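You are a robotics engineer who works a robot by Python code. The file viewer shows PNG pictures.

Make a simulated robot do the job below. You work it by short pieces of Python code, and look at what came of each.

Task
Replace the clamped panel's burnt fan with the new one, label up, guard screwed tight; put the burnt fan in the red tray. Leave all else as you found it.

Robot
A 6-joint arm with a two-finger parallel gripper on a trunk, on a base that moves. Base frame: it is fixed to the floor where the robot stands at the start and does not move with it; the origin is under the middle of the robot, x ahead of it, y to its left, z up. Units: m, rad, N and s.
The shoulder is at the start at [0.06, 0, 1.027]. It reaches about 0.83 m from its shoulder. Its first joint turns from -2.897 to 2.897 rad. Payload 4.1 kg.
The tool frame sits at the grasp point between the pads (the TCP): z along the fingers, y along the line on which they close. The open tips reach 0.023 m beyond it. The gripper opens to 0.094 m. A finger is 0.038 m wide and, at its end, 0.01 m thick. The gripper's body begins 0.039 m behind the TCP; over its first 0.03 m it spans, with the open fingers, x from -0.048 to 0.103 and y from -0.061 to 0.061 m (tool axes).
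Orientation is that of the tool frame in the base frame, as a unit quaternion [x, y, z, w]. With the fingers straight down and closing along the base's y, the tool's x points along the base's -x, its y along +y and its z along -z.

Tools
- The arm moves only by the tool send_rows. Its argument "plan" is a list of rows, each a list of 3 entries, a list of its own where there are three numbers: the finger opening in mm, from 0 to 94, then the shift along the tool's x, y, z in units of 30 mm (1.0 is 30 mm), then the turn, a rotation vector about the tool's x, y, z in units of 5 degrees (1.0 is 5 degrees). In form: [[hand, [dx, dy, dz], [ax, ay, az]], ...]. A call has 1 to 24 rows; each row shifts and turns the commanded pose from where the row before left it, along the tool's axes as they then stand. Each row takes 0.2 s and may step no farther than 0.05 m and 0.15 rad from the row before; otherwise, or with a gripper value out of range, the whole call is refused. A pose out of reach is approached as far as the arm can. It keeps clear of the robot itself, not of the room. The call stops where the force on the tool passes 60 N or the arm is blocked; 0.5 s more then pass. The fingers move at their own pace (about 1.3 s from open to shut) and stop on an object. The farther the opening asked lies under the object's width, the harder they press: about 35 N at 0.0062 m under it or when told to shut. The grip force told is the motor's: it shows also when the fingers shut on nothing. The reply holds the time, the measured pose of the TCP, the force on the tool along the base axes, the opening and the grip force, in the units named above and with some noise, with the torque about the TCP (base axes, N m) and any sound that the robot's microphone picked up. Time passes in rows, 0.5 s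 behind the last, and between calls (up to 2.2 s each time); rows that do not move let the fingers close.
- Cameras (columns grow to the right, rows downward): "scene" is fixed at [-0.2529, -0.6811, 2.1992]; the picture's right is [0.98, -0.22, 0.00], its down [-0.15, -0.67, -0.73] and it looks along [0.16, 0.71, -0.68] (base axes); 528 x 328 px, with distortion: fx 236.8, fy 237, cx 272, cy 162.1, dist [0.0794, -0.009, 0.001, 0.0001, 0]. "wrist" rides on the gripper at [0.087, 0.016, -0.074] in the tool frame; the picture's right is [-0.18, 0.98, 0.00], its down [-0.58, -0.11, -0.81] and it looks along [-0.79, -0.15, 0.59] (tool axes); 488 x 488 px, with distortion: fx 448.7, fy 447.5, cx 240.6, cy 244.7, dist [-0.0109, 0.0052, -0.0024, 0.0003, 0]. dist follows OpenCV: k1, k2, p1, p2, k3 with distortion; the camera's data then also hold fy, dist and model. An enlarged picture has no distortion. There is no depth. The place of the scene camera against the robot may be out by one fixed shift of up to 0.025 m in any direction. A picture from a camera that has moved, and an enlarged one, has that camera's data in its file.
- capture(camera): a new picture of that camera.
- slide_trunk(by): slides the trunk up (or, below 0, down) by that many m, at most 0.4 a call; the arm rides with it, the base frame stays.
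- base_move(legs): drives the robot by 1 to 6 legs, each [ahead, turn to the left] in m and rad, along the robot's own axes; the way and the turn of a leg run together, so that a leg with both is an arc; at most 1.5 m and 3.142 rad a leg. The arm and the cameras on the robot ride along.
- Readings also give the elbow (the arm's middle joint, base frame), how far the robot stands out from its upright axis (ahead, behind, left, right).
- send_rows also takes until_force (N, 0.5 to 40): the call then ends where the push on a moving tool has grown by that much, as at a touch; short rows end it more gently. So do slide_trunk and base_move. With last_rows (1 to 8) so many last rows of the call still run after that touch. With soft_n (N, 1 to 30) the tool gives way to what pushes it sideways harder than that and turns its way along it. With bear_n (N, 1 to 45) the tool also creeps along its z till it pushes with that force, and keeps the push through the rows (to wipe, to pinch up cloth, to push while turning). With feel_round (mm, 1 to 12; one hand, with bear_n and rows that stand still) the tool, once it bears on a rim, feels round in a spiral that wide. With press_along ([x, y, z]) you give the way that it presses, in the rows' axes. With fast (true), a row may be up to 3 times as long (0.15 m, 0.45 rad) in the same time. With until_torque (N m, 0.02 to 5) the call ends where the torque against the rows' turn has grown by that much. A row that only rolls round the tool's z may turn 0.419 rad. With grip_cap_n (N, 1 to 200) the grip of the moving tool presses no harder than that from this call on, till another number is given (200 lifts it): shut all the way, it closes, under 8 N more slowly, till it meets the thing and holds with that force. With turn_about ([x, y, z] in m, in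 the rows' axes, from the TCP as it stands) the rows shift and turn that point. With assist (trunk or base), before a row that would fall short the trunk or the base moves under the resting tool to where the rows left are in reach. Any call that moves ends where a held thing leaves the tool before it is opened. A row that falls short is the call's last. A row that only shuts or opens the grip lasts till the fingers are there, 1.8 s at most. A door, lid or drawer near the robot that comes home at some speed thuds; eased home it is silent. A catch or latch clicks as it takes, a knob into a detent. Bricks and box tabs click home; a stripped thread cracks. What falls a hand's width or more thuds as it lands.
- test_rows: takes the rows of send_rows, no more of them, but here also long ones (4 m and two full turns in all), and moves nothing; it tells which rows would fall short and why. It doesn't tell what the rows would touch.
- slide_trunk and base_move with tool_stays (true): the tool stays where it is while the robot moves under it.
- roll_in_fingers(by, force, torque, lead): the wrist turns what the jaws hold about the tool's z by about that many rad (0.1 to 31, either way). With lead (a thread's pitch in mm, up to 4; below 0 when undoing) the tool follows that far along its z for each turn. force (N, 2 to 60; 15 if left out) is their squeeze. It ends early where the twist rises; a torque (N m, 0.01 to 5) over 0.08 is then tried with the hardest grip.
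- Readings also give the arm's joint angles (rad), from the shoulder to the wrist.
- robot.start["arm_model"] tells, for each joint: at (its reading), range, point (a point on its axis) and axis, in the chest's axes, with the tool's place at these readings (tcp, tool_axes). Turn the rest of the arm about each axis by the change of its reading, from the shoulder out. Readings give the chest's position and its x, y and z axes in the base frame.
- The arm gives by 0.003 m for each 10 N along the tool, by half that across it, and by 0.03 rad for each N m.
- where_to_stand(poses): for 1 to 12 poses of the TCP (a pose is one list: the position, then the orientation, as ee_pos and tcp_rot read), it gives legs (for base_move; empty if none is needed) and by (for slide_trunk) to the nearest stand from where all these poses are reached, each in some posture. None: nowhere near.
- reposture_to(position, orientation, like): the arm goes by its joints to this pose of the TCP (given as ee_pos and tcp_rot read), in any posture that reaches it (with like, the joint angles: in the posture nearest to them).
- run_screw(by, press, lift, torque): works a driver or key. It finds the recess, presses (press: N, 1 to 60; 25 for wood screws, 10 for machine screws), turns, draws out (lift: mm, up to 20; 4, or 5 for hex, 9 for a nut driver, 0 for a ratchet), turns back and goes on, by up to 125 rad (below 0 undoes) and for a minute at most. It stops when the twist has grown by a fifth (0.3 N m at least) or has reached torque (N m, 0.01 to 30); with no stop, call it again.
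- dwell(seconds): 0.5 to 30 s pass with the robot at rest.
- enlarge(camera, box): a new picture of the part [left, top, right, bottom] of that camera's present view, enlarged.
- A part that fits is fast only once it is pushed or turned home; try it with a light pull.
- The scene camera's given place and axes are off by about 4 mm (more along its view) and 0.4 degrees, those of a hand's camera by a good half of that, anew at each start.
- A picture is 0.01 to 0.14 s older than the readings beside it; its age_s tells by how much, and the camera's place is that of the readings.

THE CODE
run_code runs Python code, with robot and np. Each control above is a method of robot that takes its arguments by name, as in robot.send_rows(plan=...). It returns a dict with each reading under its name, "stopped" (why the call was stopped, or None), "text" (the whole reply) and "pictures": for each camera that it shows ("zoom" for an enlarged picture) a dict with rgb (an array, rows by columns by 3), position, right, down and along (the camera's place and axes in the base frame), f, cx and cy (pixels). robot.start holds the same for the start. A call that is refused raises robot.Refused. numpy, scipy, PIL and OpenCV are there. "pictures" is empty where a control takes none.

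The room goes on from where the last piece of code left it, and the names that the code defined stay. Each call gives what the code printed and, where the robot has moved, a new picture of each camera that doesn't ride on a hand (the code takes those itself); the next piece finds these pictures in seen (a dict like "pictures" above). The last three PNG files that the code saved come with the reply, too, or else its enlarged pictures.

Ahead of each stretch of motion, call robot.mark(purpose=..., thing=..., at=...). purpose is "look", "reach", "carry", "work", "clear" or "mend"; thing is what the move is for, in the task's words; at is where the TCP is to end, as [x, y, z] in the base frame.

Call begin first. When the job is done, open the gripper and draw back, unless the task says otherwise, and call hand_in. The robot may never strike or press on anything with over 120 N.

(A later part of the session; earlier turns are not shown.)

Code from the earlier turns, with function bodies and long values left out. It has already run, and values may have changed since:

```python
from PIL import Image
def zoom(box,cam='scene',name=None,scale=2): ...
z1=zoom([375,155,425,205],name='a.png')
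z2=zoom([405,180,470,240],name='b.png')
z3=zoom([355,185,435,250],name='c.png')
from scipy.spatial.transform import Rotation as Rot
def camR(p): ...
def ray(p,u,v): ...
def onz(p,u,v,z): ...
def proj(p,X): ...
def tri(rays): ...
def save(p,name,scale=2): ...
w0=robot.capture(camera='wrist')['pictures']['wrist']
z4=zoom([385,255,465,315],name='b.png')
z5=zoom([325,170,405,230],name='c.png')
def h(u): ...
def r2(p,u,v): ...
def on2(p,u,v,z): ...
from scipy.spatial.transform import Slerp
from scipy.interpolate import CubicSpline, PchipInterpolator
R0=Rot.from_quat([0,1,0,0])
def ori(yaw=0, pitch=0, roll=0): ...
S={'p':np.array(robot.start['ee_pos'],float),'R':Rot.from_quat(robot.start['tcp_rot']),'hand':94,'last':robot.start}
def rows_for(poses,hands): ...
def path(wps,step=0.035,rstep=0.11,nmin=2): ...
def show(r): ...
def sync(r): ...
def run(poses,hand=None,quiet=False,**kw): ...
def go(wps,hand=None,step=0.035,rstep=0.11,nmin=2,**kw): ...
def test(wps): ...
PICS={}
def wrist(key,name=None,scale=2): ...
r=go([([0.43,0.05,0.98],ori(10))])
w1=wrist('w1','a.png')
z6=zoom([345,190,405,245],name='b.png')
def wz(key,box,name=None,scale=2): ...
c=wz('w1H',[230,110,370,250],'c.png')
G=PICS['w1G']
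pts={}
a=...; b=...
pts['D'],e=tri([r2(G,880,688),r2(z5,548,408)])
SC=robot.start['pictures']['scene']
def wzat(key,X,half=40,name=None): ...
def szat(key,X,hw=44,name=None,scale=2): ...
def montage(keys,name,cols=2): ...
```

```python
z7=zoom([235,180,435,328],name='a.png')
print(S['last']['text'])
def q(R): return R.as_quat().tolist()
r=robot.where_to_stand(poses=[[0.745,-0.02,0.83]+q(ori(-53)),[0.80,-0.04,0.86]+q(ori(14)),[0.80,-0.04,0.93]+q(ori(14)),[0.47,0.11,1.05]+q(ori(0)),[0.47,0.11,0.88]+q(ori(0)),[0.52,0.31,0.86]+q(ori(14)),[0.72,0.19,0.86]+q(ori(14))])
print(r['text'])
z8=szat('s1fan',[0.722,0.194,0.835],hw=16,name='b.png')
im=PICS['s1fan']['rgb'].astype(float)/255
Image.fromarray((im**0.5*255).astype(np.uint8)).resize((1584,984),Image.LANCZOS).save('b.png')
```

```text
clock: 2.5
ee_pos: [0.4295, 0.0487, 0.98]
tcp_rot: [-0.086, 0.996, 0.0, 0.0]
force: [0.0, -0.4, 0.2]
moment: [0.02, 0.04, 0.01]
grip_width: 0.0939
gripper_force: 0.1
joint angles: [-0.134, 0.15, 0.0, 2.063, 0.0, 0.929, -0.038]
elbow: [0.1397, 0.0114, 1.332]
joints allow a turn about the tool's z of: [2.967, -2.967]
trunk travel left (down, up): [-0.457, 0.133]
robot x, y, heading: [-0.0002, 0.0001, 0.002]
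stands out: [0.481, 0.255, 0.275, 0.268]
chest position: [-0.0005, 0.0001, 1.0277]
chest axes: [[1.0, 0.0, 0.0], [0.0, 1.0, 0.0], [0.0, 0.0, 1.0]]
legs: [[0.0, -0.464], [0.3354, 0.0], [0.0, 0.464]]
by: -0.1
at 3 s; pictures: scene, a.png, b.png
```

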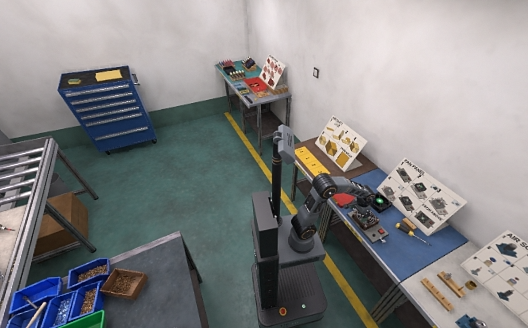

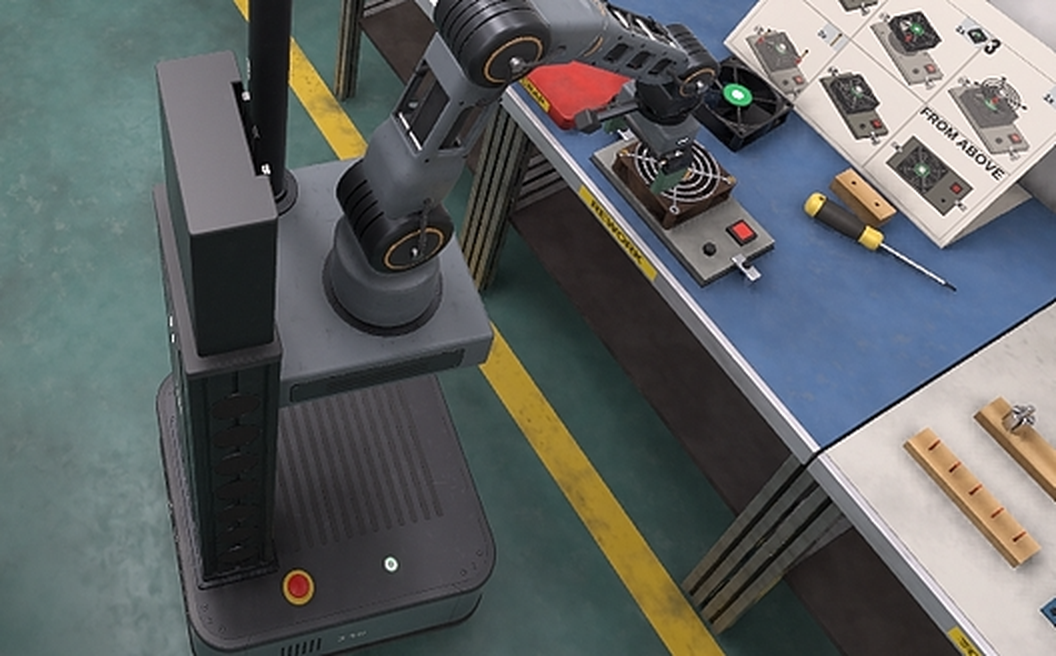

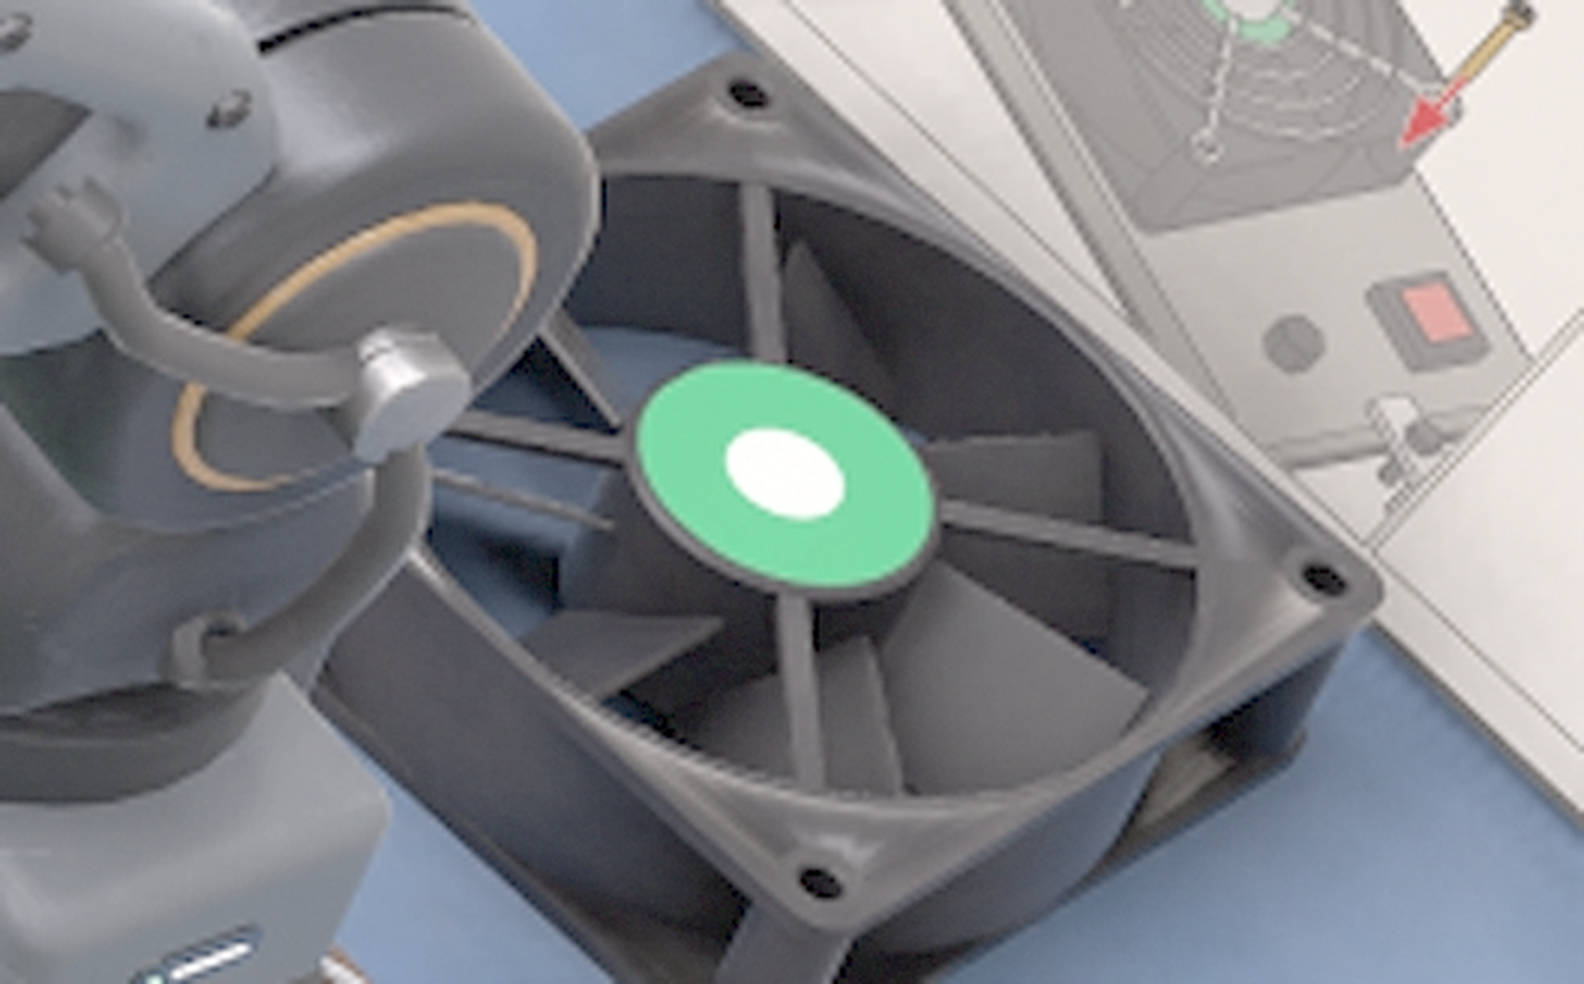

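```python
for z in (0.2,0.25,0.3):
    print(z,'base',on2(z7,495,560,z),on2(z7,438,380,z),on2(z7,345,625,z),on2(z7,175,540,z))
print('legs',on2(z7,686,590,0),on2(z7,725,632,0),on2(z7,482,292,0))
for z in (0.1,0.2,0.3): print('shelf',z,on2(z7,512,218,z),on2(z7,745,530,z))
for z in (0.8,0.85): print('plate',z,on2(z7,492,335,z),on2(z7,455,240,z))
AM=robot.start['arm_model']
def fk(qq,chest=np.array([0,0,1.0277]),head=0):
    p=np.array(AM['tcp']); R=Rot.from_matrix(np.array(AM['tool_axes']).T)
    for i in range(6,-1,-1):
        ax=np.array(AM['axis'][i]); 
        if not ax.any(): continue
        T=Rot.from_rotvec(ax/np.linalg.norm(ax)*(qq[i]-AM['at'][i])); c=np.array(AM['point'][i])
        p=c+T.apply(p-c); R=T*R
    H=Rot.from_euler('z',head); return chest+H.apply(p),H*R
print(fk(S['last']['joint angles'])[0])
P=np.array(AM['point']); print(np.linalg.norm(P[3]-P[1]),np.linalg.norm(P[5]-P[3]))
# guard square from the single wrist view
for z in (0.85,0.855,0.86,0.865):
    C=onz(PICS['w1C'],220,644-488,z); D=onz(PICS['w1D'],736-488,739-488,z); A=onz(PICS['w1A'],231,164,z+.004); B=onz(PICS['w1B'],714-488,231,z+.004)
    print(z,A,B,C,D,np.linalg.norm(C-D)/2**.5,np.linalg.norm(A-B)/2**.5)
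```

```text
0.2 base [ 0.2713 -0.1833  0.2   ] [0.2812 0.1219 0.2   ] [ 0.0038 -0.2194  0.2   ] [-0.2391 -0.0396  0.2   ]
0.25 base [ 0.2582 -0.1958  0.25  ] [0.2679 0.1018 0.25  ] [-0.0026 -0.2309  0.25  ] [-0.2395 -0.0557  0.25  ]
0.3 base [ 0.2451 -0.2082  0.3   ] [0.2545 0.0817 0.3   ] [-0.009  -0.2425  0.3   ] [-0.2398 -0.0717  0.3   ]
legs [ 0.638  -0.2524  0.    ] [ 0.6719 -0.3261  0.    ] [0.493  0.3644 0.    ]
shelf 0.1 [0.5869 0.4665 0.1   ] [ 0.7461 -0.2088  0.1   ]
shelf 0.2 [0.5469 0.4118 0.2   ] [ 0.6985 -0.2313  0.2   ]
shelf 0.3 [0.5069 0.3571 0.3   ] [ 0.6509 -0.2538  0.3   ]
plate 0.8 [ 0.212 -0.077  0.8  ] [0.2133 0.0679 0.8   ]
plate 0.85 [ 0.1954 -0.0986  0.85  ] [0.1967 0.0411 0.85  ]
[0.4305 0.05   0.9813]
0.3142042965969753 0.3387189247739193
0.85 [0.4712 0.1226 0.854 ] [0.6227 0.0325 0.854 ] [0.501  0.0019 0.85  ] [0.5908 0.1526 0.85  ] 0.12400272216967344 0.12459103323070427
0.855 [0.468  0.1208 0.859 ] [0.6157 0.033  0.859 ] [0.4971 0.0031 0.855 ] [0.5847 0.1501 0.855 ] 0.12098415541773395 0.12149790926767787
0.86 [0.4648 0.119  0.864 ] [0.6087 0.0334 0.864 ] [0.4932 0.0043 0.86  ] [0.5787 0.1476 0.86  ] 0.11796558866579444 0.11840478530465151
0.865 [0.4616 0.1172 0.869 ] [0.6018 0.0339 0.869 ] [0.4893 0.0055 0.865 ] [0.5726 0.1451 0.865 ] 0.114947021913855 0.11531166134162503
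at 3 s; pictures: none, as the robot has not moved
```

```python
# extra still pictures from this stand first
wz('w1N',[300,215,460,375]); wz('w1S',[90,240,230,380]); wz('w1P',[0,30,200,230])
robot.mark(purpose='reach',thing='screwdriver',at=[0.57,0.05,0.98])
r=robot.base_move(legs=[[0.14,0.0]])
print(r['text'])
sync(r)
w2=wrist('w2','a.png')
montage(['w1N','w1S','w1P'],'b.png')
```

```text
clock: 3.7
ee_pos: [0.5721, 0.0516, 0.9789]
tcp_rot: [-0.088, 0.996, 0.0, -0.001]
force: [0.7, 0.0, -0.2]
moment: [0.0, 0.04, 0.03]
grip_width: 0.0939
gripper_force: 0.0
joint angles: [-0.133, 0.152, 0.0, 2.063, 0.002, 0.929, -0.04]
elbow: [0.2816, 0.0113, 1.3333]
trunk travel left (down, up): [-0.457, 0.133]
robot x, y, heading: [0.1415, 0.001, 0.004]
stands out: [0.482, 0.255, 0.275, 0.268]
chest position: [0.1423, 0.0011, 1.0262]
chest axes: [[1.0, 0.0035, -0.0018], [-0.0035, 1.0, 0.0], [0.0018, 0.0, 1.0]]
at 4 s; pictures: scene, a.png, b.png
```

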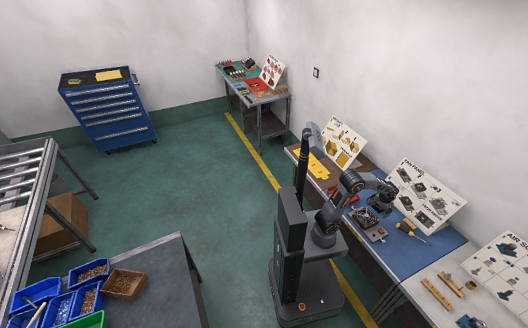

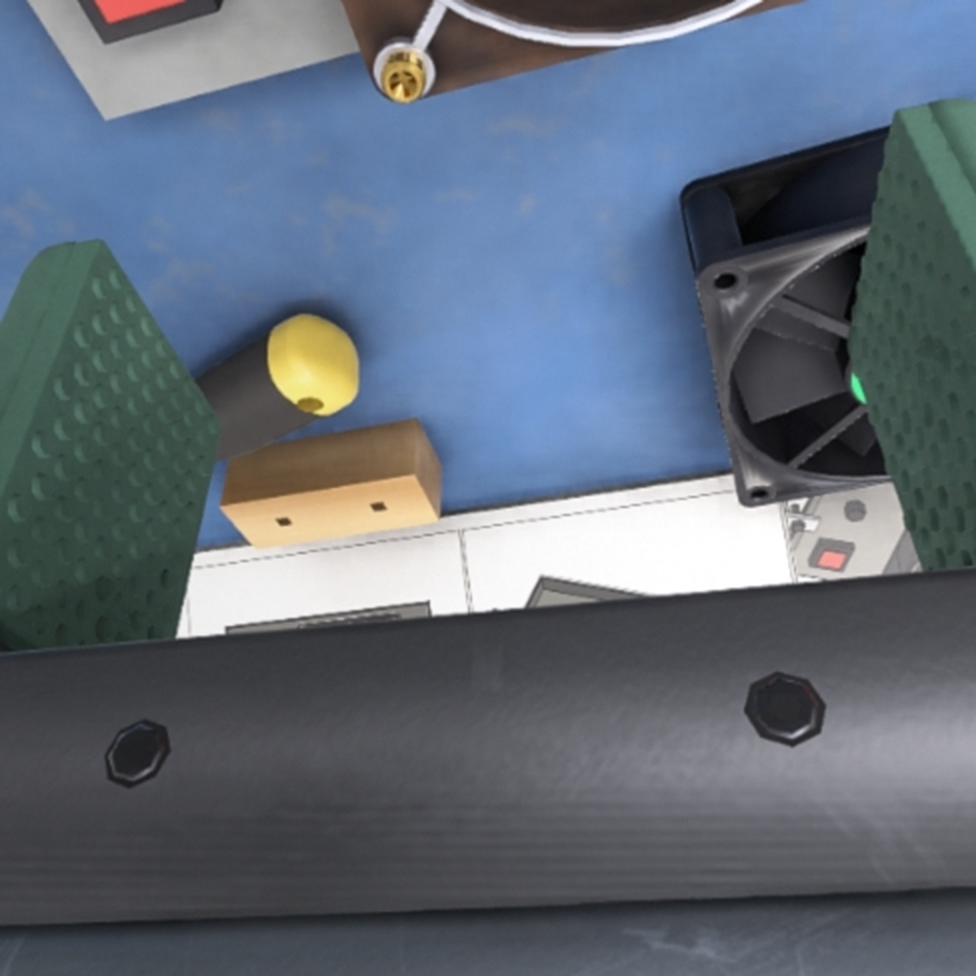

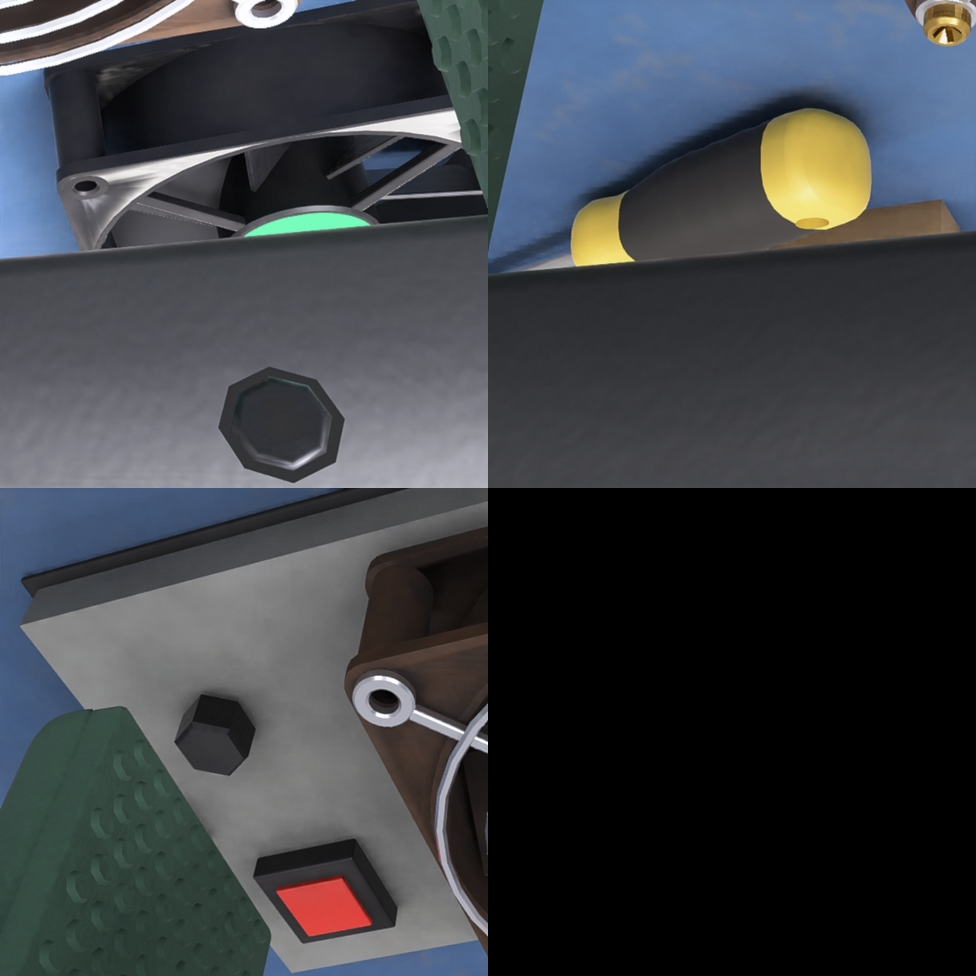

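```python
wz('w2B',[162,0,242,80]); wz('w2K',[105,180,225,300]); wz('w2N',[320,110,470,260]); wz('w2S',[90,140,190,240])
montage(['w2B','w2K','w2N','w2S'],'a.png')
wz('w2P',[0,0,120,120]); wz('w2FL',[0,100,130,230]); wz('w2FR',[348,40,488,180]); wz('w2N2',[310,60,410,160])
montage(['w2P','w2FL','w2FR','w2N2'],'b.png')
szat('s2G',[0.55,0.08,0.86],hw=8); szat('s2N',[0.722,0.194,0.835],hw=8); szat('s2P',[0.58,-0.03,0.82],hw=8); szat('s2T',[0.53,0.31,0.82],hw=24)
montage(['s2G','s2N','s2P','s2T'],'c.png')
```

```text
at 4 s; pictures: a.png, b.png, c.png
```

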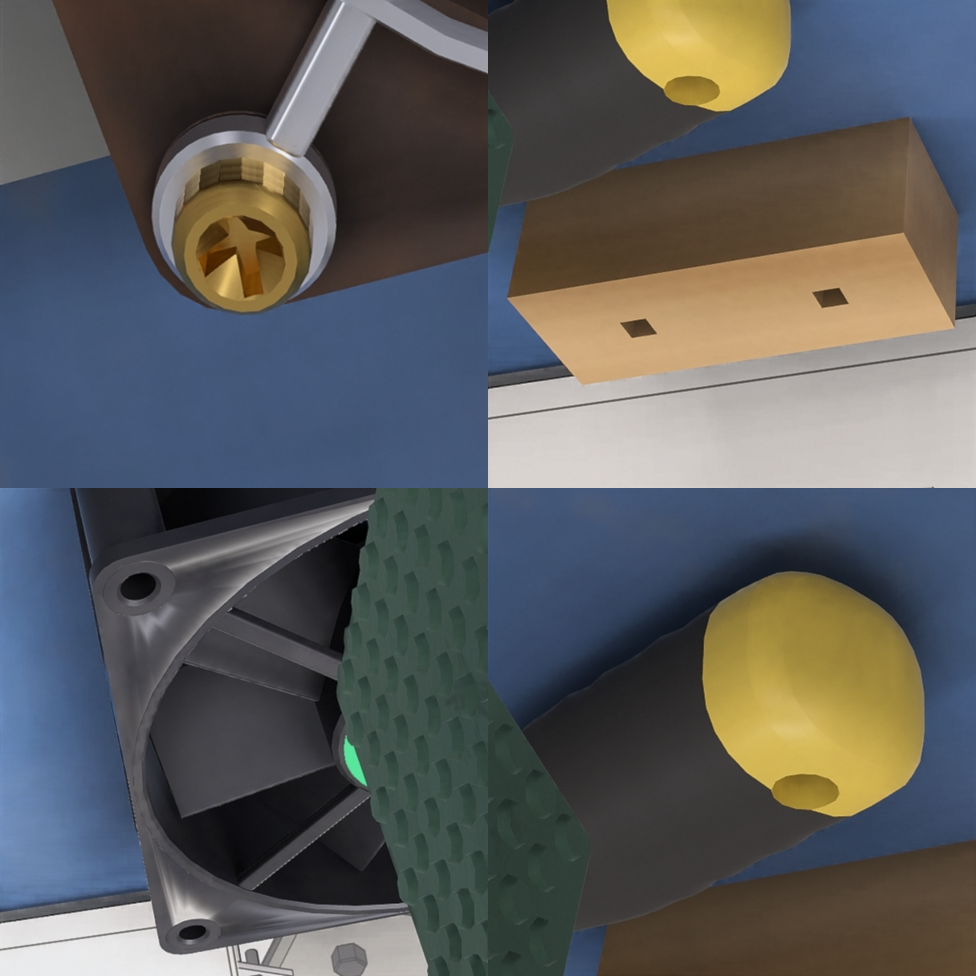

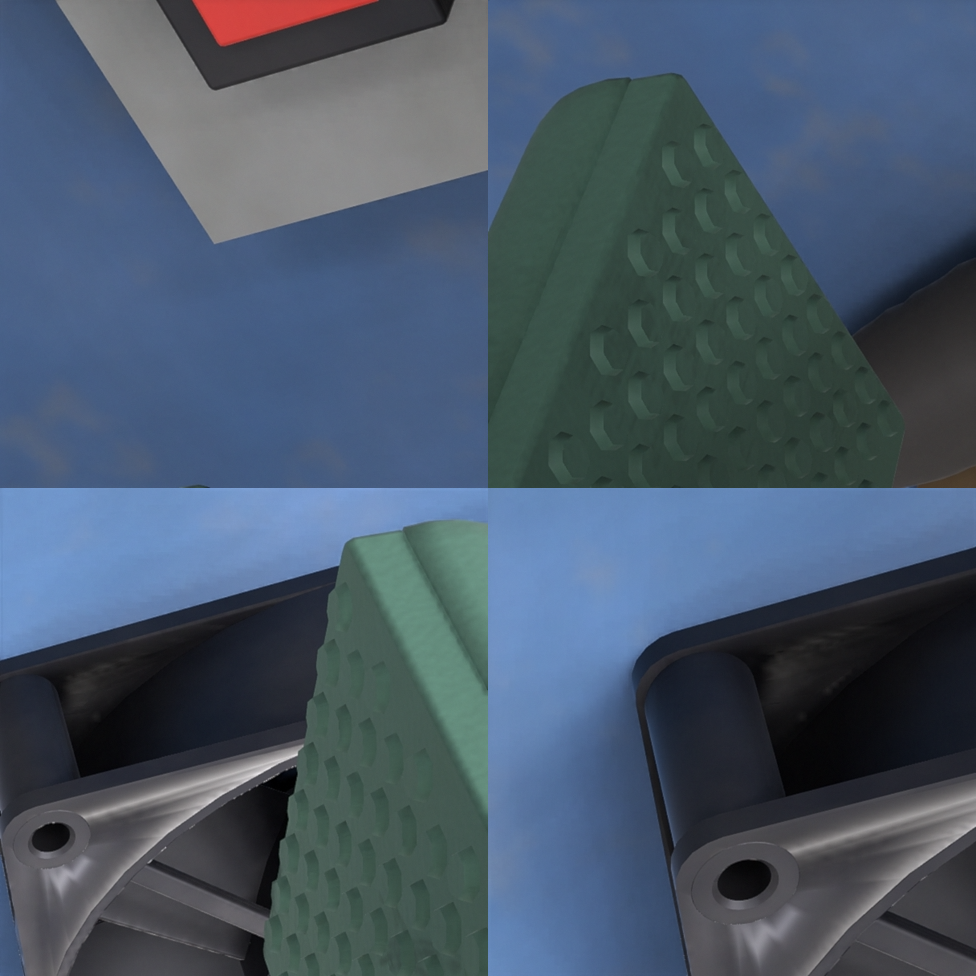

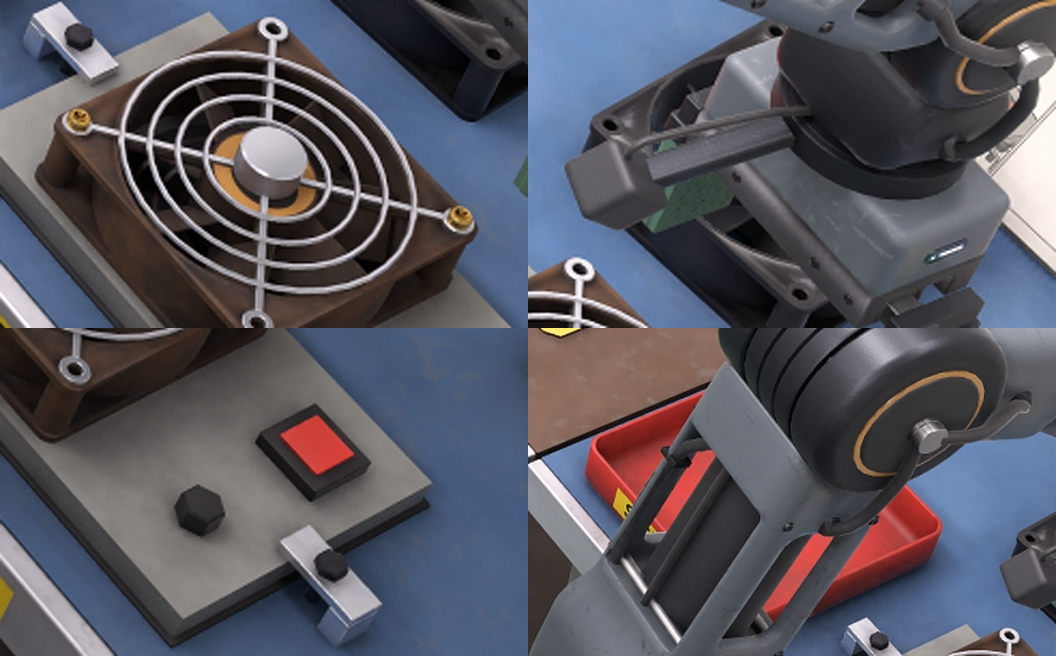

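```python
from scipy.optimize import least_squares
w0['tcp']=np.array(robot.start['ee_pos']); w0['rot']=np.array(robot.start['tcp_rot']); PICS['w0']=w0
for k,p in dict(sz1=z1,sz2=z2,sz3=z3,sz4=z4,sz5=z5,sz6=z6,sz7=z7).items(): PICS[k]=p
OBS=[]
def ob(pt,key,u,v,s=1.0,sc=1):
    H,W=PICS[key]['rgb'].shape[:2]
    if sc==1: u,v=u%W,v%H
    else: u,v=(u+.5)/sc-.5,(v+.5)/sc-.5
    OBS.append((pt,key,u,v,s))
ob('A','w1A',231,164,1.5);ob('B','w1B',714,231,1.5);ob('C','w1C',220,644,1.5);ob('D','w1D',736,739,1.5)
ob('B','w2B',239.5,257,1.5)
ob('A','s1A',268,146);ob('B','s1B',802,154);ob('C','s1B',599,261);ob('A','s2G',79,117);ob('B','s2G',462,214);ob('D','s2G',273,28)
ob('N1','w1N',87,186);ob('N1','w2N',139,587);ob('N1','w2N2',745,880,1.5);ob('N1','s1fan',821,883,1,3);ob('N2','w2N',192,932);ob('N2','s1fan',1324,578,1,3)
ob('P1','w1P',291,972);ob('P1','w2P',215,243);ob('P1','s2P',432,482);ob('P2','w1P',21,625);ob('P2','s2P',184,619)
ob('SW','w1P',303,942);ob('SW','w2P',213,90);ob('SW','s2P',371,461)
ob('H1','w2K',830.5,297.5);ob('H1','s1blk',760,458);ob('H2','w2K',638,328);ob('H2','s1blk',841.5,534)
ob('K1','w2K',904,233);ob('K1','s1blk',694,436);ob('K2','w2K',508,297);ob('K2','s1blk',855,590);ob('K3','w2K',583,384);ob('K3','s1blk',910,559);ob('K4','w2K',954,328);ob('K4','s1blk',749,407)
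ob('K0','w2K',910,117);ob('K0','w1S',941,200);ob('K0','s1blk',670,472)
ob('T0','w0',368,377,1,2);ob('T0','sz4',293,310,1,2);ob('T1','w0',395,516,.7,2);ob('T1','sz4',484,294,1,2);ob('T2','w0',427,573,.7,2);ob('T2','sz4',547,250,1,2)
ob('DH','w1S',813,223,2);ob('DH','w2S',805,792,2);ob('DH','s1blk',647,514,2)
import re
def view(key): return re.match(r'[ws]z?\d+',key).group(0)
CAL={'w':np.zeros(6),'s':np.zeros(6)}
def corr(p,c):
    R=camR(p); q=dict(p); q['position']=np.array(p['position'])+R@c[:3]; R2=R@Rot.from_rotvec(c[3:]).as_matrix()
    q['right'],q['down'],q['along']=R2.T; return q
def cam(key): return corr(PICS[key],CAL[key[0]])
CONS=[]
def ba(verbose=True):
    names=sorted({o[0] for o in OBS}); views=sorted({view(o[1]) for o in OBS if o[1][0]=='w'})
    X0=[]
    for n in names:
        rs=[ray(cam(k),u,v) for p,k,u,v,s in OBS if p==n]
        X0.append(tri(rs)[0])
    pre=[(names.index(p),k[0],views.index(view(k)) if k[0]=='w' else -1,np.array(PICS[k]['position']),camR(PICS[k]),camR(PICS[k]).T@ray(PICS[k],u,v)[1],PICS[k]['f']/s) for p,k,u,v,s in OBS]
    nv=len(views)
    def res(x):
        cw,cs=x[:6],x[6:12]; V=x[12:12+6*nv].reshape(-1,6); X=x[12+6*nv:].reshape(-1,3); out=[]
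        cc=np.vstack([cw+V,cs]); RR=Rot.from_rotvec(cc[:,3:]).as_matrix()
        for i,t,vi,o,R,d,f in pre:
            y=RR[vi].T@(R.T@(X[i]-o)-cc[vi,:3]); out+=list((y[:2]/y[2]-d[:2]/d[2])*f)
        out+=list(cw/np.r_[[.002]*3,[.003]*3])+list(cs/np.r_[[.015]*3,[.006]*3])+list((V/np.r_[[.0002]*3,[.0007]*3]).ravel())
        D=dict(zip(names,X))
        for c in CONS: out+=list(np.atleast_1d(c(D,cw)))
        return np.array(out)
    s=least_squares(res,np.r_[CAL['w'],CAL['s'],np.zeros(6*nv),np.ravel(X0)],x_scale=1e-3)
    CAL['w'],CAL['s']=s.x[:6],s.x[6:12]; sd=np.sqrt(np.diag(np.linalg.inv(s.jac.T@s.jac)))
    PT.update(dict(zip(names,s.x[12+6*nv:].reshape(-1,3))))
    print('cost',s.cost,'n',len(OBS)); print('w',CAL['w']*1e3,sd[:6]*1e3); print('s',CAL['s']*1e3,sd[6:12]*1e3)
    if verbose:
        for n,e in zip(names,sd[12+6*nv:].reshape(-1,3)): print(n,PT[n],(e*1e3).round(1))
    e=s.fun[:2*len(OBS)].reshape(-1,2)
    print('big',[(o[0],o[1],x.round(1).tolist()) for o,x in zip(OBS,e) if np.abs(x).max()>2])
    return dict(zip(views,s.x[12:12+6*nv].reshape(-1,6)))
PT={}
ba()
nn=np.linalg.norm
print(nn(PT['A']-PT['B'])/2**.5,nn(PT['C']-PT['D'])/2**.5,nn(PT['N1']-PT['N2']),nn(PT['H1']-PT['H2']))
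def intool(p,u,v):
    o,d=ray(p,u,v); R=Rot.from_quat(p['rot']); return R.inv().apply(o-p['tcp']),R.inv().apply(d)
for k,u,v,y in [('w2FL',682-488,74,-.047),('w2FL',906-488,420,-.047),('w2FR',345,540-488,.047),('w2FR',266,925-488,.047)]:
    o,d=intool(PICS[k],u,v); print(o,o+d*(y-o[1])/d[1])
```

```text
cost 14.918771283240407 n 49
w [ 0.2076 -0.1228  0.0283  3.5384  3.7958 -1.4178] [1.9615 1.9752 1.9698 2.28   2.208  2.3174]
s [-17.8325  -4.3513  -8.3661  -0.1213  -5.596    0.7042] [5.1532 6.4395 5.5583 3.4126 3.3158 2.2703]
A [0.4486 0.1118 0.8869] [2.4 2.2 3. ]
B [0.5775 0.0371 0.8846] [2.1 2.  2.1]
C [0.4753 0.0109 0.8815] [2.1 2.  2.2]
D [0.5508 0.1383 0.8811] [2.3 2.1 2.4]
DH [ 0.7041 -0.0047  0.8544] [2.4 2.2 2.3]
H1 [0.768  0.0113 0.8501] [2.4 2.2 2.3]
H2 [ 0.7782 -0.0276  0.85  ] [2.4 2.2 2.3]
K0 [0.7475 0.0267 0.8226] [2.4 2.2 2.4]
K1 [0.7483 0.0267 0.8498] [2.4 2.2 2.3]
K2 [ 0.7682 -0.051   0.8494] [2.4 2.2 2.3]
K3 [ 0.7988 -0.0429  0.8495] [2.4 2.2 2.3]
K4 [0.779  0.0345 0.8498] [2.5 2.2 2.4]
N1 [0.6478 0.1192 0.8607] [2.2 2.1 2.3]
N2 [0.7475 0.1524 0.86  ] [2.7 2.2 2.6]
P1 [ 0.6115 -0.0444  0.8391] [2.1 2.1 2.2]
P2 [ 0.486  -0.077   0.8395] [2.1 2.1 2.2]
SW [ 0.5882 -0.0346  0.8468] [2.1 2.1 2.2]
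T0 [ 0.5236 -0.3068  0.8185] [2.8 2.3 3.3]
T1 [ 0.6205 -0.3208  0.8203] [3.  2.4 3.1]
T2 [ 0.6564 -0.3123  0.8332] [3.  2.4 3. ]
big []
0.1053534868539096 0.10468386490764367 0.10506846450211697 0.04020530456969994
[ 0.0866  0.0165 -0.0745] [ 0.0208 -0.047   0.0233]
[ 0.0866  0.0165 -0.0745] [-0.0178 -0.047   0.0234]
[ 0.0866  0.0165 -0.0745] [0.0321 0.047  0.0063]
[ 0.0866  0.0165 -0.0745] [0.0018 0.047  0.007 ]
at 4 s; pictures: none, as the robot has not moved
```

```python
pw=PICS['w2']; Rt=Rot.from_quat(pw['rot'])
# nominal camera in the tool frame, averaged over views
RCT=Rot.concatenate([Rot.from_quat(PICS[k]['rot']).inv()*Rot.from_matrix(camR(PICS[k])) for k in ('w0','w1','w2')]).mean()
PCT=np.mean([Rot.from_quat(PICS[k]['rot']).inv().apply(np.array(PICS[k]['position'])-PICS[k]['tcp']) for k in ('w0','w1','w2')],0)
print([Rot.from_quat(PICS[k]['rot']).inv().apply(np.array(PICS[k]['position'])-PICS[k]['tcp']) for k in ('w0','w1','w2')],RCT.as_matrix().T)
def dcam(k,u,v): return camR(PICS[k]).T@ray(PICS[k],u%488,v%488)[1]
FD=[dcam('w2FL',682,73),dcam('w2FL',906,420),dcam('w2FR',345,540),dcam('w2FR',270,925)]
def fingers(cw):
    o=PCT+RCT.apply(cw[:3]); ds=(RCT*Rot.from_rotvec(cw[3:])).apply(FD)
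    return np.array([o+d*(0.023-o[2])/d[2] for d in ds])
print(fingers(np.zeros(6)))
def c_f(D,cw):
    F=fingers(cw)
    return [F[:,0].mean()/.0004,F[:,1].mean()/.0003,(F[0,0]-F[1,0]+F[2,0]-F[3,0]-0.076)/.001,(F[0,0]+F[1,0]-F[2,0]-F[3,0])/.001,(F[0,1]-F[1,1]+F[2,1]-F[3,1])/.001]
def c_g(D,cw):
    o=[(nn(D['A']-D['B'])-.105*2**.5)/.0003,(nn(D['C']-D['D'])-.105*2**.5)/.0001,(nn(D['N1']-D['N2'])-.105)/.0001]
    for a,b in [('A','B'),('C','D'),('N1','N2'),('K1','K2'),('K1','K3'),('K1','K4'),('K1','H1'),('K1','H2'),('P1','P2')]: o.append((D[a][2]-D[b][2])/.0002)
    o.append((D['T1'][2]-D['K0'][2])/.002)
    o+=list((D['K0']-D['K1'])[:2]/.0002)
    return o
CONS=[c_f,c_g]; ba(); print(fingers(CAL['w']))
```

```text
[array([ 0.0862,  0.017 , -0.073 ]), array([ 0.0858,  0.0174, -0.0754]), array([ 0.0866,  0.0165, -0.0745])] [[-0.1846  0.9828 -0.0003]
 [-0.5823 -0.1096 -0.8056]
 [-0.7918 -0.1485  0.5925]]
[[ 0.0206 -0.0464  0.023 ]
 [-0.0179 -0.0464  0.023 ]
 [ 0.0205  0.0535  0.023 ]
 [-0.0151  0.0536  0.023 ]]
cost 24.705693291322984 n 49
w [-3.4985  2.42   -0.2591  2.3597  2.4816  0.8791] [0.4273 0.4815 1.2897 2.0291 1.9987 1.7413]
s [-20.3039   1.4107 -10.5917   2.7159  -2.2642   0.3439] [3.9629 4.7668 4.026  2.6807 2.6271 1.8417]
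A [0.4518 0.1091 0.8866] [1.  0.4 1.1]
B [0.5793 0.0331 0.8866] [1.  0.4 1.1]
C [0.4771 0.0071 0.883 ] [1.  0.4 1.1]
D [0.553  0.1347 0.883 ] [1.  0.4 1.1]
DH [ 0.7059 -0.009   0.8566] [1.4 0.6 1.4]
H1 [0.7701 0.0069 0.8523] [1.2 0.7 1.2]
H2 [ 0.78   -0.0321  0.8523] [1.2 0.7 1.2]
K0 [0.7499 0.0224 0.8245] [1.2 0.6 1.3]
K1 [0.75   0.0224 0.8523] [1.2 0.6 1.2]
K2 [ 0.7695 -0.0553  0.8522] [1.2 0.7 1.2]
K3 [ 0.8002 -0.0473  0.8522] [1.3 0.7 1.2]
K4 [0.7808 0.0302 0.8523] [1.2 0.7 1.2]
N1 [0.6501 0.1154 0.8625] [1.1 0.5 1.3]
N2 [0.7499 0.1482 0.8624] [1.1 0.7 1.3]
P1 [ 0.6131 -0.0485  0.8411] [1.  0.5 1.1]
P2 [ 0.4874 -0.0809  0.8412] [1.  0.6 1.2]
SW [ 0.5898 -0.0387  0.8487] [1.  0.5 1.2]
T0 [ 0.5238 -0.311   0.8214] [2.1 0.9 2.4]
T1 [ 0.6202 -0.3252  0.8237] [2.  0.9 1.8]
T2 [ 0.6564 -0.3167  0.8363] [2.3 0.9 2.1]
big []
[[ 0.019  -0.0509  0.023 ]
 [-0.0202 -0.0508  0.023 ]
 [ 0.0188  0.051   0.023 ]
 [-0.0175  0.0511  0.023 ]]
at 4 s; pictures: none, as the robot has not moved
```

```python
ZT=0.8245
p=szat('s2drv',[0.76,-0.035,0.82],hw=8,name='a.png',scale=3)
p=szat('s2tip',[0.83,-0.125,0.82],hw=8,name='b.png',scale=3)
c=cam('s1drv')
for z in (0.016,0.018):
    print([on2(c,u,v,ZT+z) for u,v in [(190,133),(540,343),(902,564)]])
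for i in range(3): print(robot.capture(camera='wrist')['pictures']['wrist']['position'])
print(robot.capture(camera='wrist').keys())
```

```text
[array([0.6962, 0.0015, 0.8405]), array([ 0.7545, -0.0833,  0.8405]), array([ 0.8101, -0.1664,  0.8405])]
[array([0.6947, 0.0005, 0.8425]), array([ 0.753 , -0.0842,  0.8425]), array([ 0.8086, -0.1671,  0.8425])]
[0.4841 0.0527 1.0536]
[0.4841 0.0527 1.0536]
[0.4841 0.0527 1.0536]
dict_keys(['stopped', 'text', 'taken', 'pictures'])
at 4 s; pictures: a.png, b.png
```

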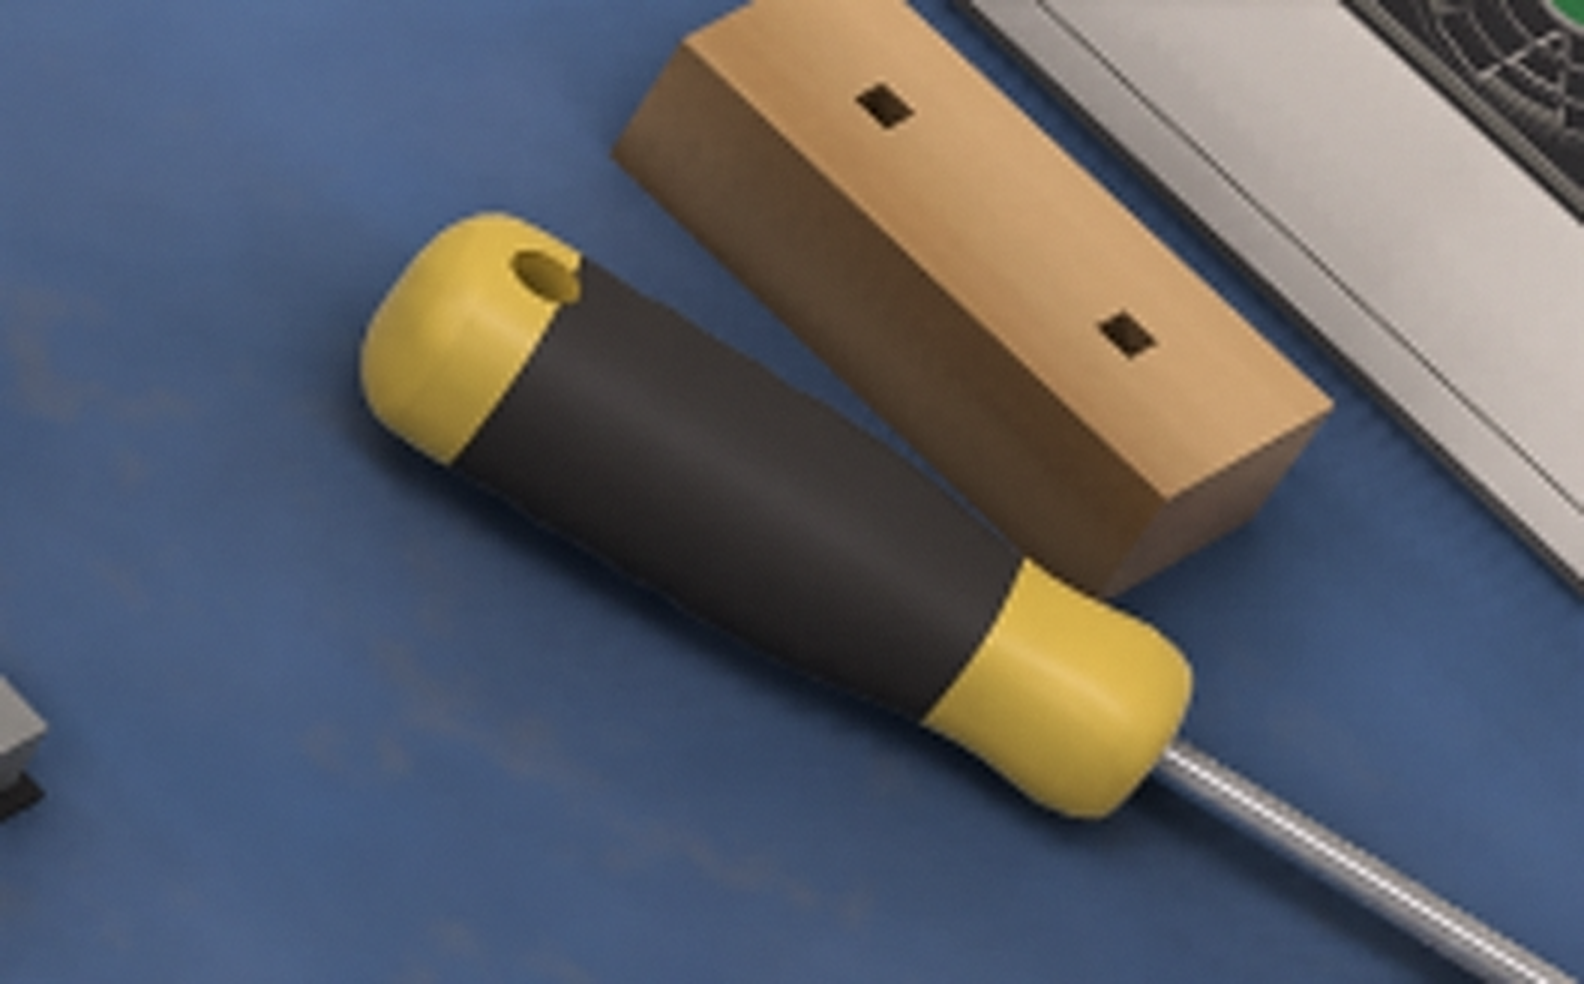

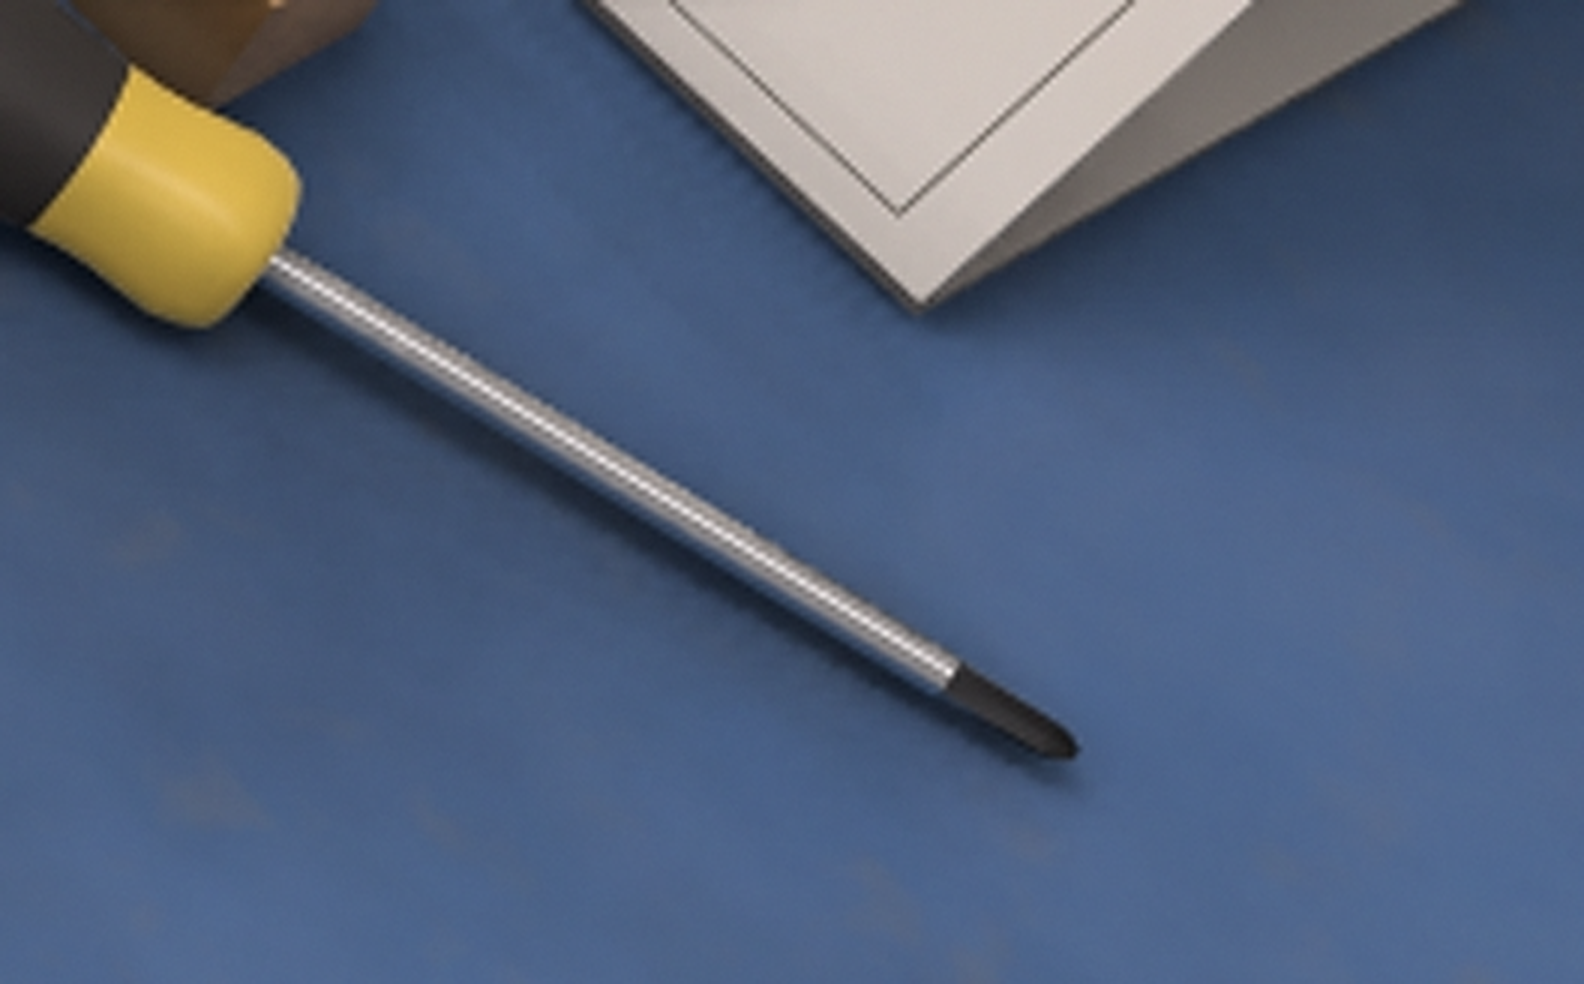

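```python
robot.mark(purpose='reach',thing='screwdriver',at=[0.713,-0.024,0.849])
r=go([([0.668,0.04,0.925],ori(-55))],hand=76)
w3=wrist('w3','a.png')
wzat('w3K',(PT['H1']+PT['H2'])/2,70); wzat('w3S',[0.705,-0.012,0.842],65); wzat('w3S2',[0.75,-0.078,0.84],45); wzat('w3S3',[0.81,-0.16,0.83],45)
montage(['w3K','w3S','w3S2','w3S3'],'b.png')
```

```text
t 6.6 stop None pos [0.6663, 0.039, 0.9252] cmd [0.668 0.04  0.925] rot err [ 0.    0.   -0.03] F [0.1, 0.5, -0.4] M [-0.02, 0.02, -0.04] w 0.0762 gf 0.1 q [-0.08, 0.499, 0.0, 1.742, -0.002, 0.901, 1.049]
   > joints allow a turn about the tool's z of: [1.92, -4.014]
at 7 s; pictures: scene, a.png, b.png
```

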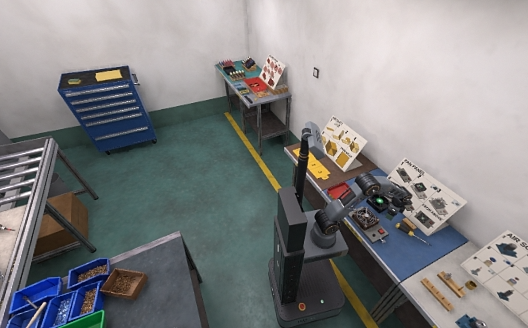

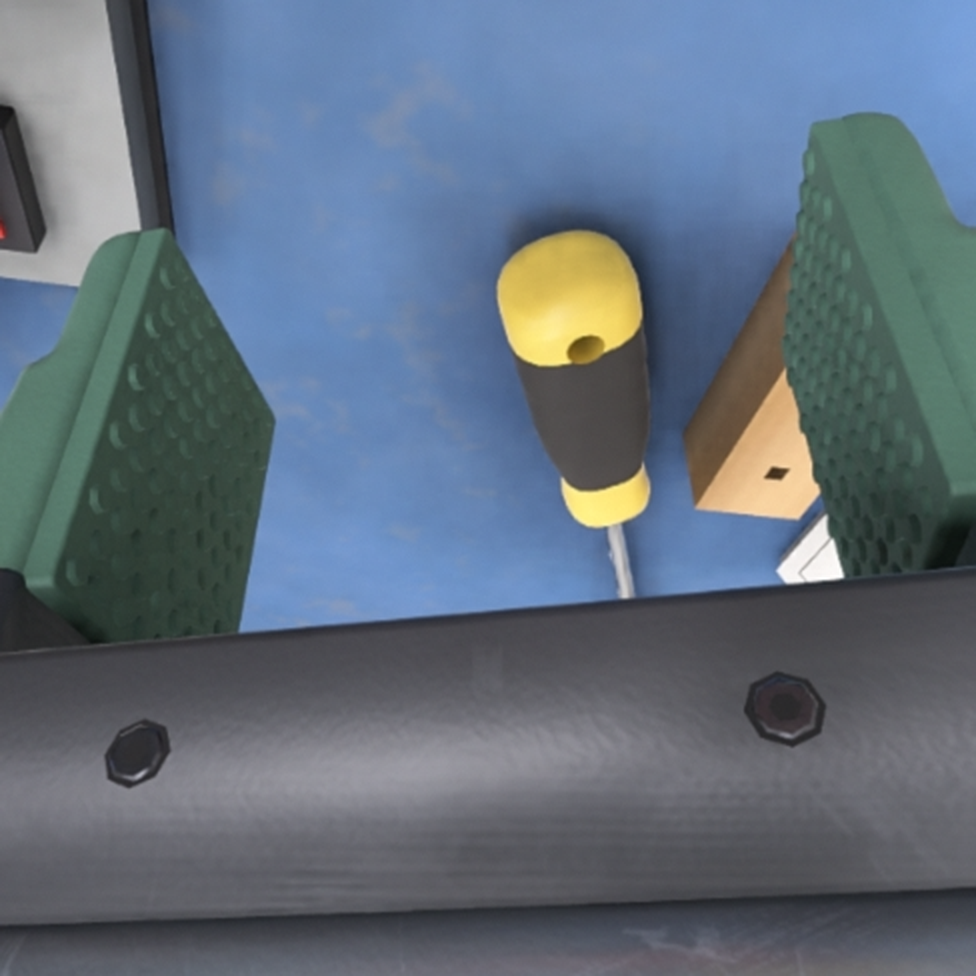

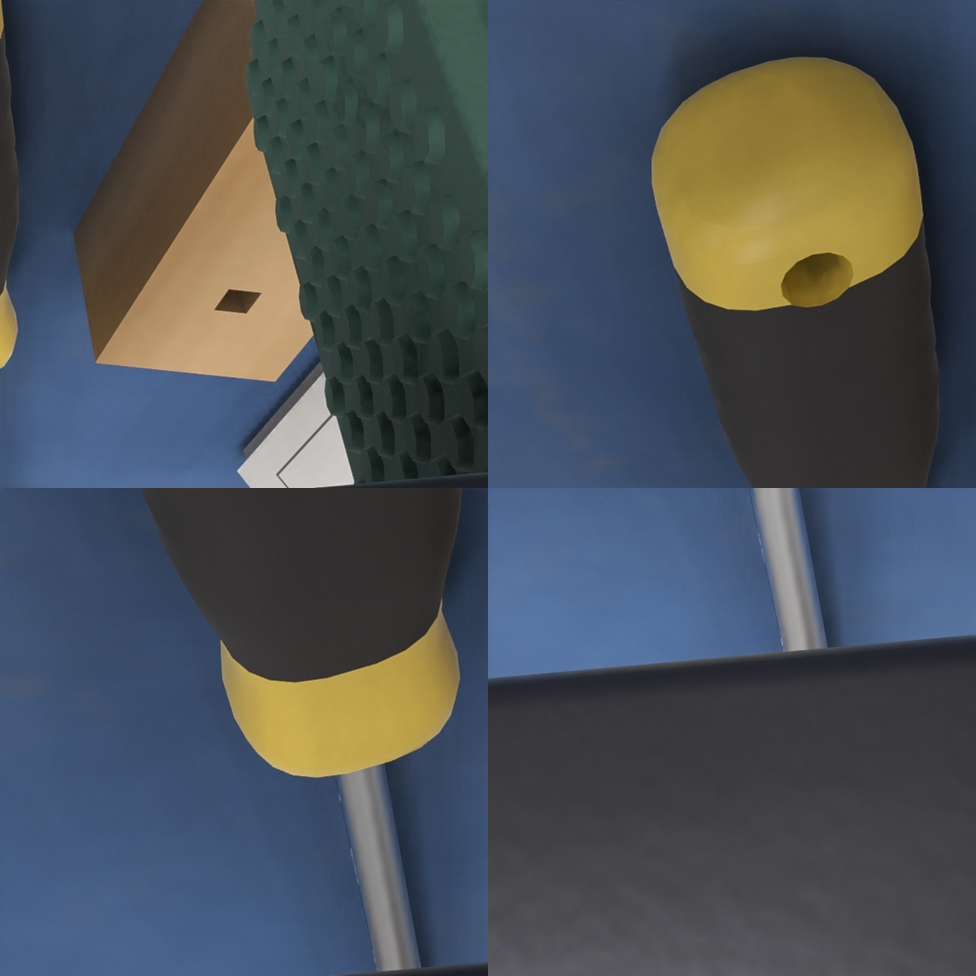

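```python
wz('w3FL',[40,100,170,230]); wz('w3FR',[348,40,488,180]); wz('w3P',[0,40,120,160]); wz('w3F2',[0,230,120,350])
montage(['w3FL','w3FR','w3P','w3F2'],'a.png')
print(w3['position'],w3['along'],w3['right'],w3['tcp'])
for i in range(3):
    r=robot.dwell(seconds=0.5); p=robot.capture(camera='wrist')['pictures']['wrist']
    print(p['position'],p['along'],p['right'],r['ee_pos'],r['tcp_rot'],r['joint angles'],r['chest position'],r['force'],r['moment'],r['grip_width'])
```

```text
[0.6296 0.1204 1.0005] [ 0.3329 -0.7358 -0.5898] [0.9113 0.4117 0.0009] [0.6663 0.039  0.9252]
[0.6296 0.1205 1.0001] [ 0.3343 -0.7353 -0.5896] [0.9106 0.4131 0.0011] [0.6664, 0.0392, 0.9248] [0.462, 0.887, -0.001, 0.001] [-0.08, 0.499, 0.0, 1.742, -0.003, 0.899, 1.047] [0.14, 0.0006, 1.0275] [-0.6, -0.2, 0.3] [0.01, 0.0, 0.02] 0.0762
[0.6295 0.1205 1.0002] [ 0.3344 -0.7352 -0.5896] [0.9106 0.4133 0.0012] [0.6664, 0.0392, 0.9249] [0.462, 0.887, -0.001, 0.001] [-0.08, 0.499, 0.0, 1.742, -0.003, 0.899, 1.047] [0.14, 0.0006, 1.0275] [0.2, 0.1, 0.5] [0.02, 0.01, -0.01] 0.0762
[0.6295 0.1205 1.0002] [ 0.3345 -0.7352 -0.5896] [0.9105 0.4133 0.0012] [0.6664, 0.0392, 0.9249] [0.462, 0.887, -0.001, 0.001] [-0.08, 0.499, 0.0, 1.742, -0.003, 0.899, 1.047] [0.14, 0.0006, 1.0275] [-0.1, 0.3, -0.1] [-0.03, 0.03, -0.01] 0.0762
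at 8 s; pictures: scene, a.png
```

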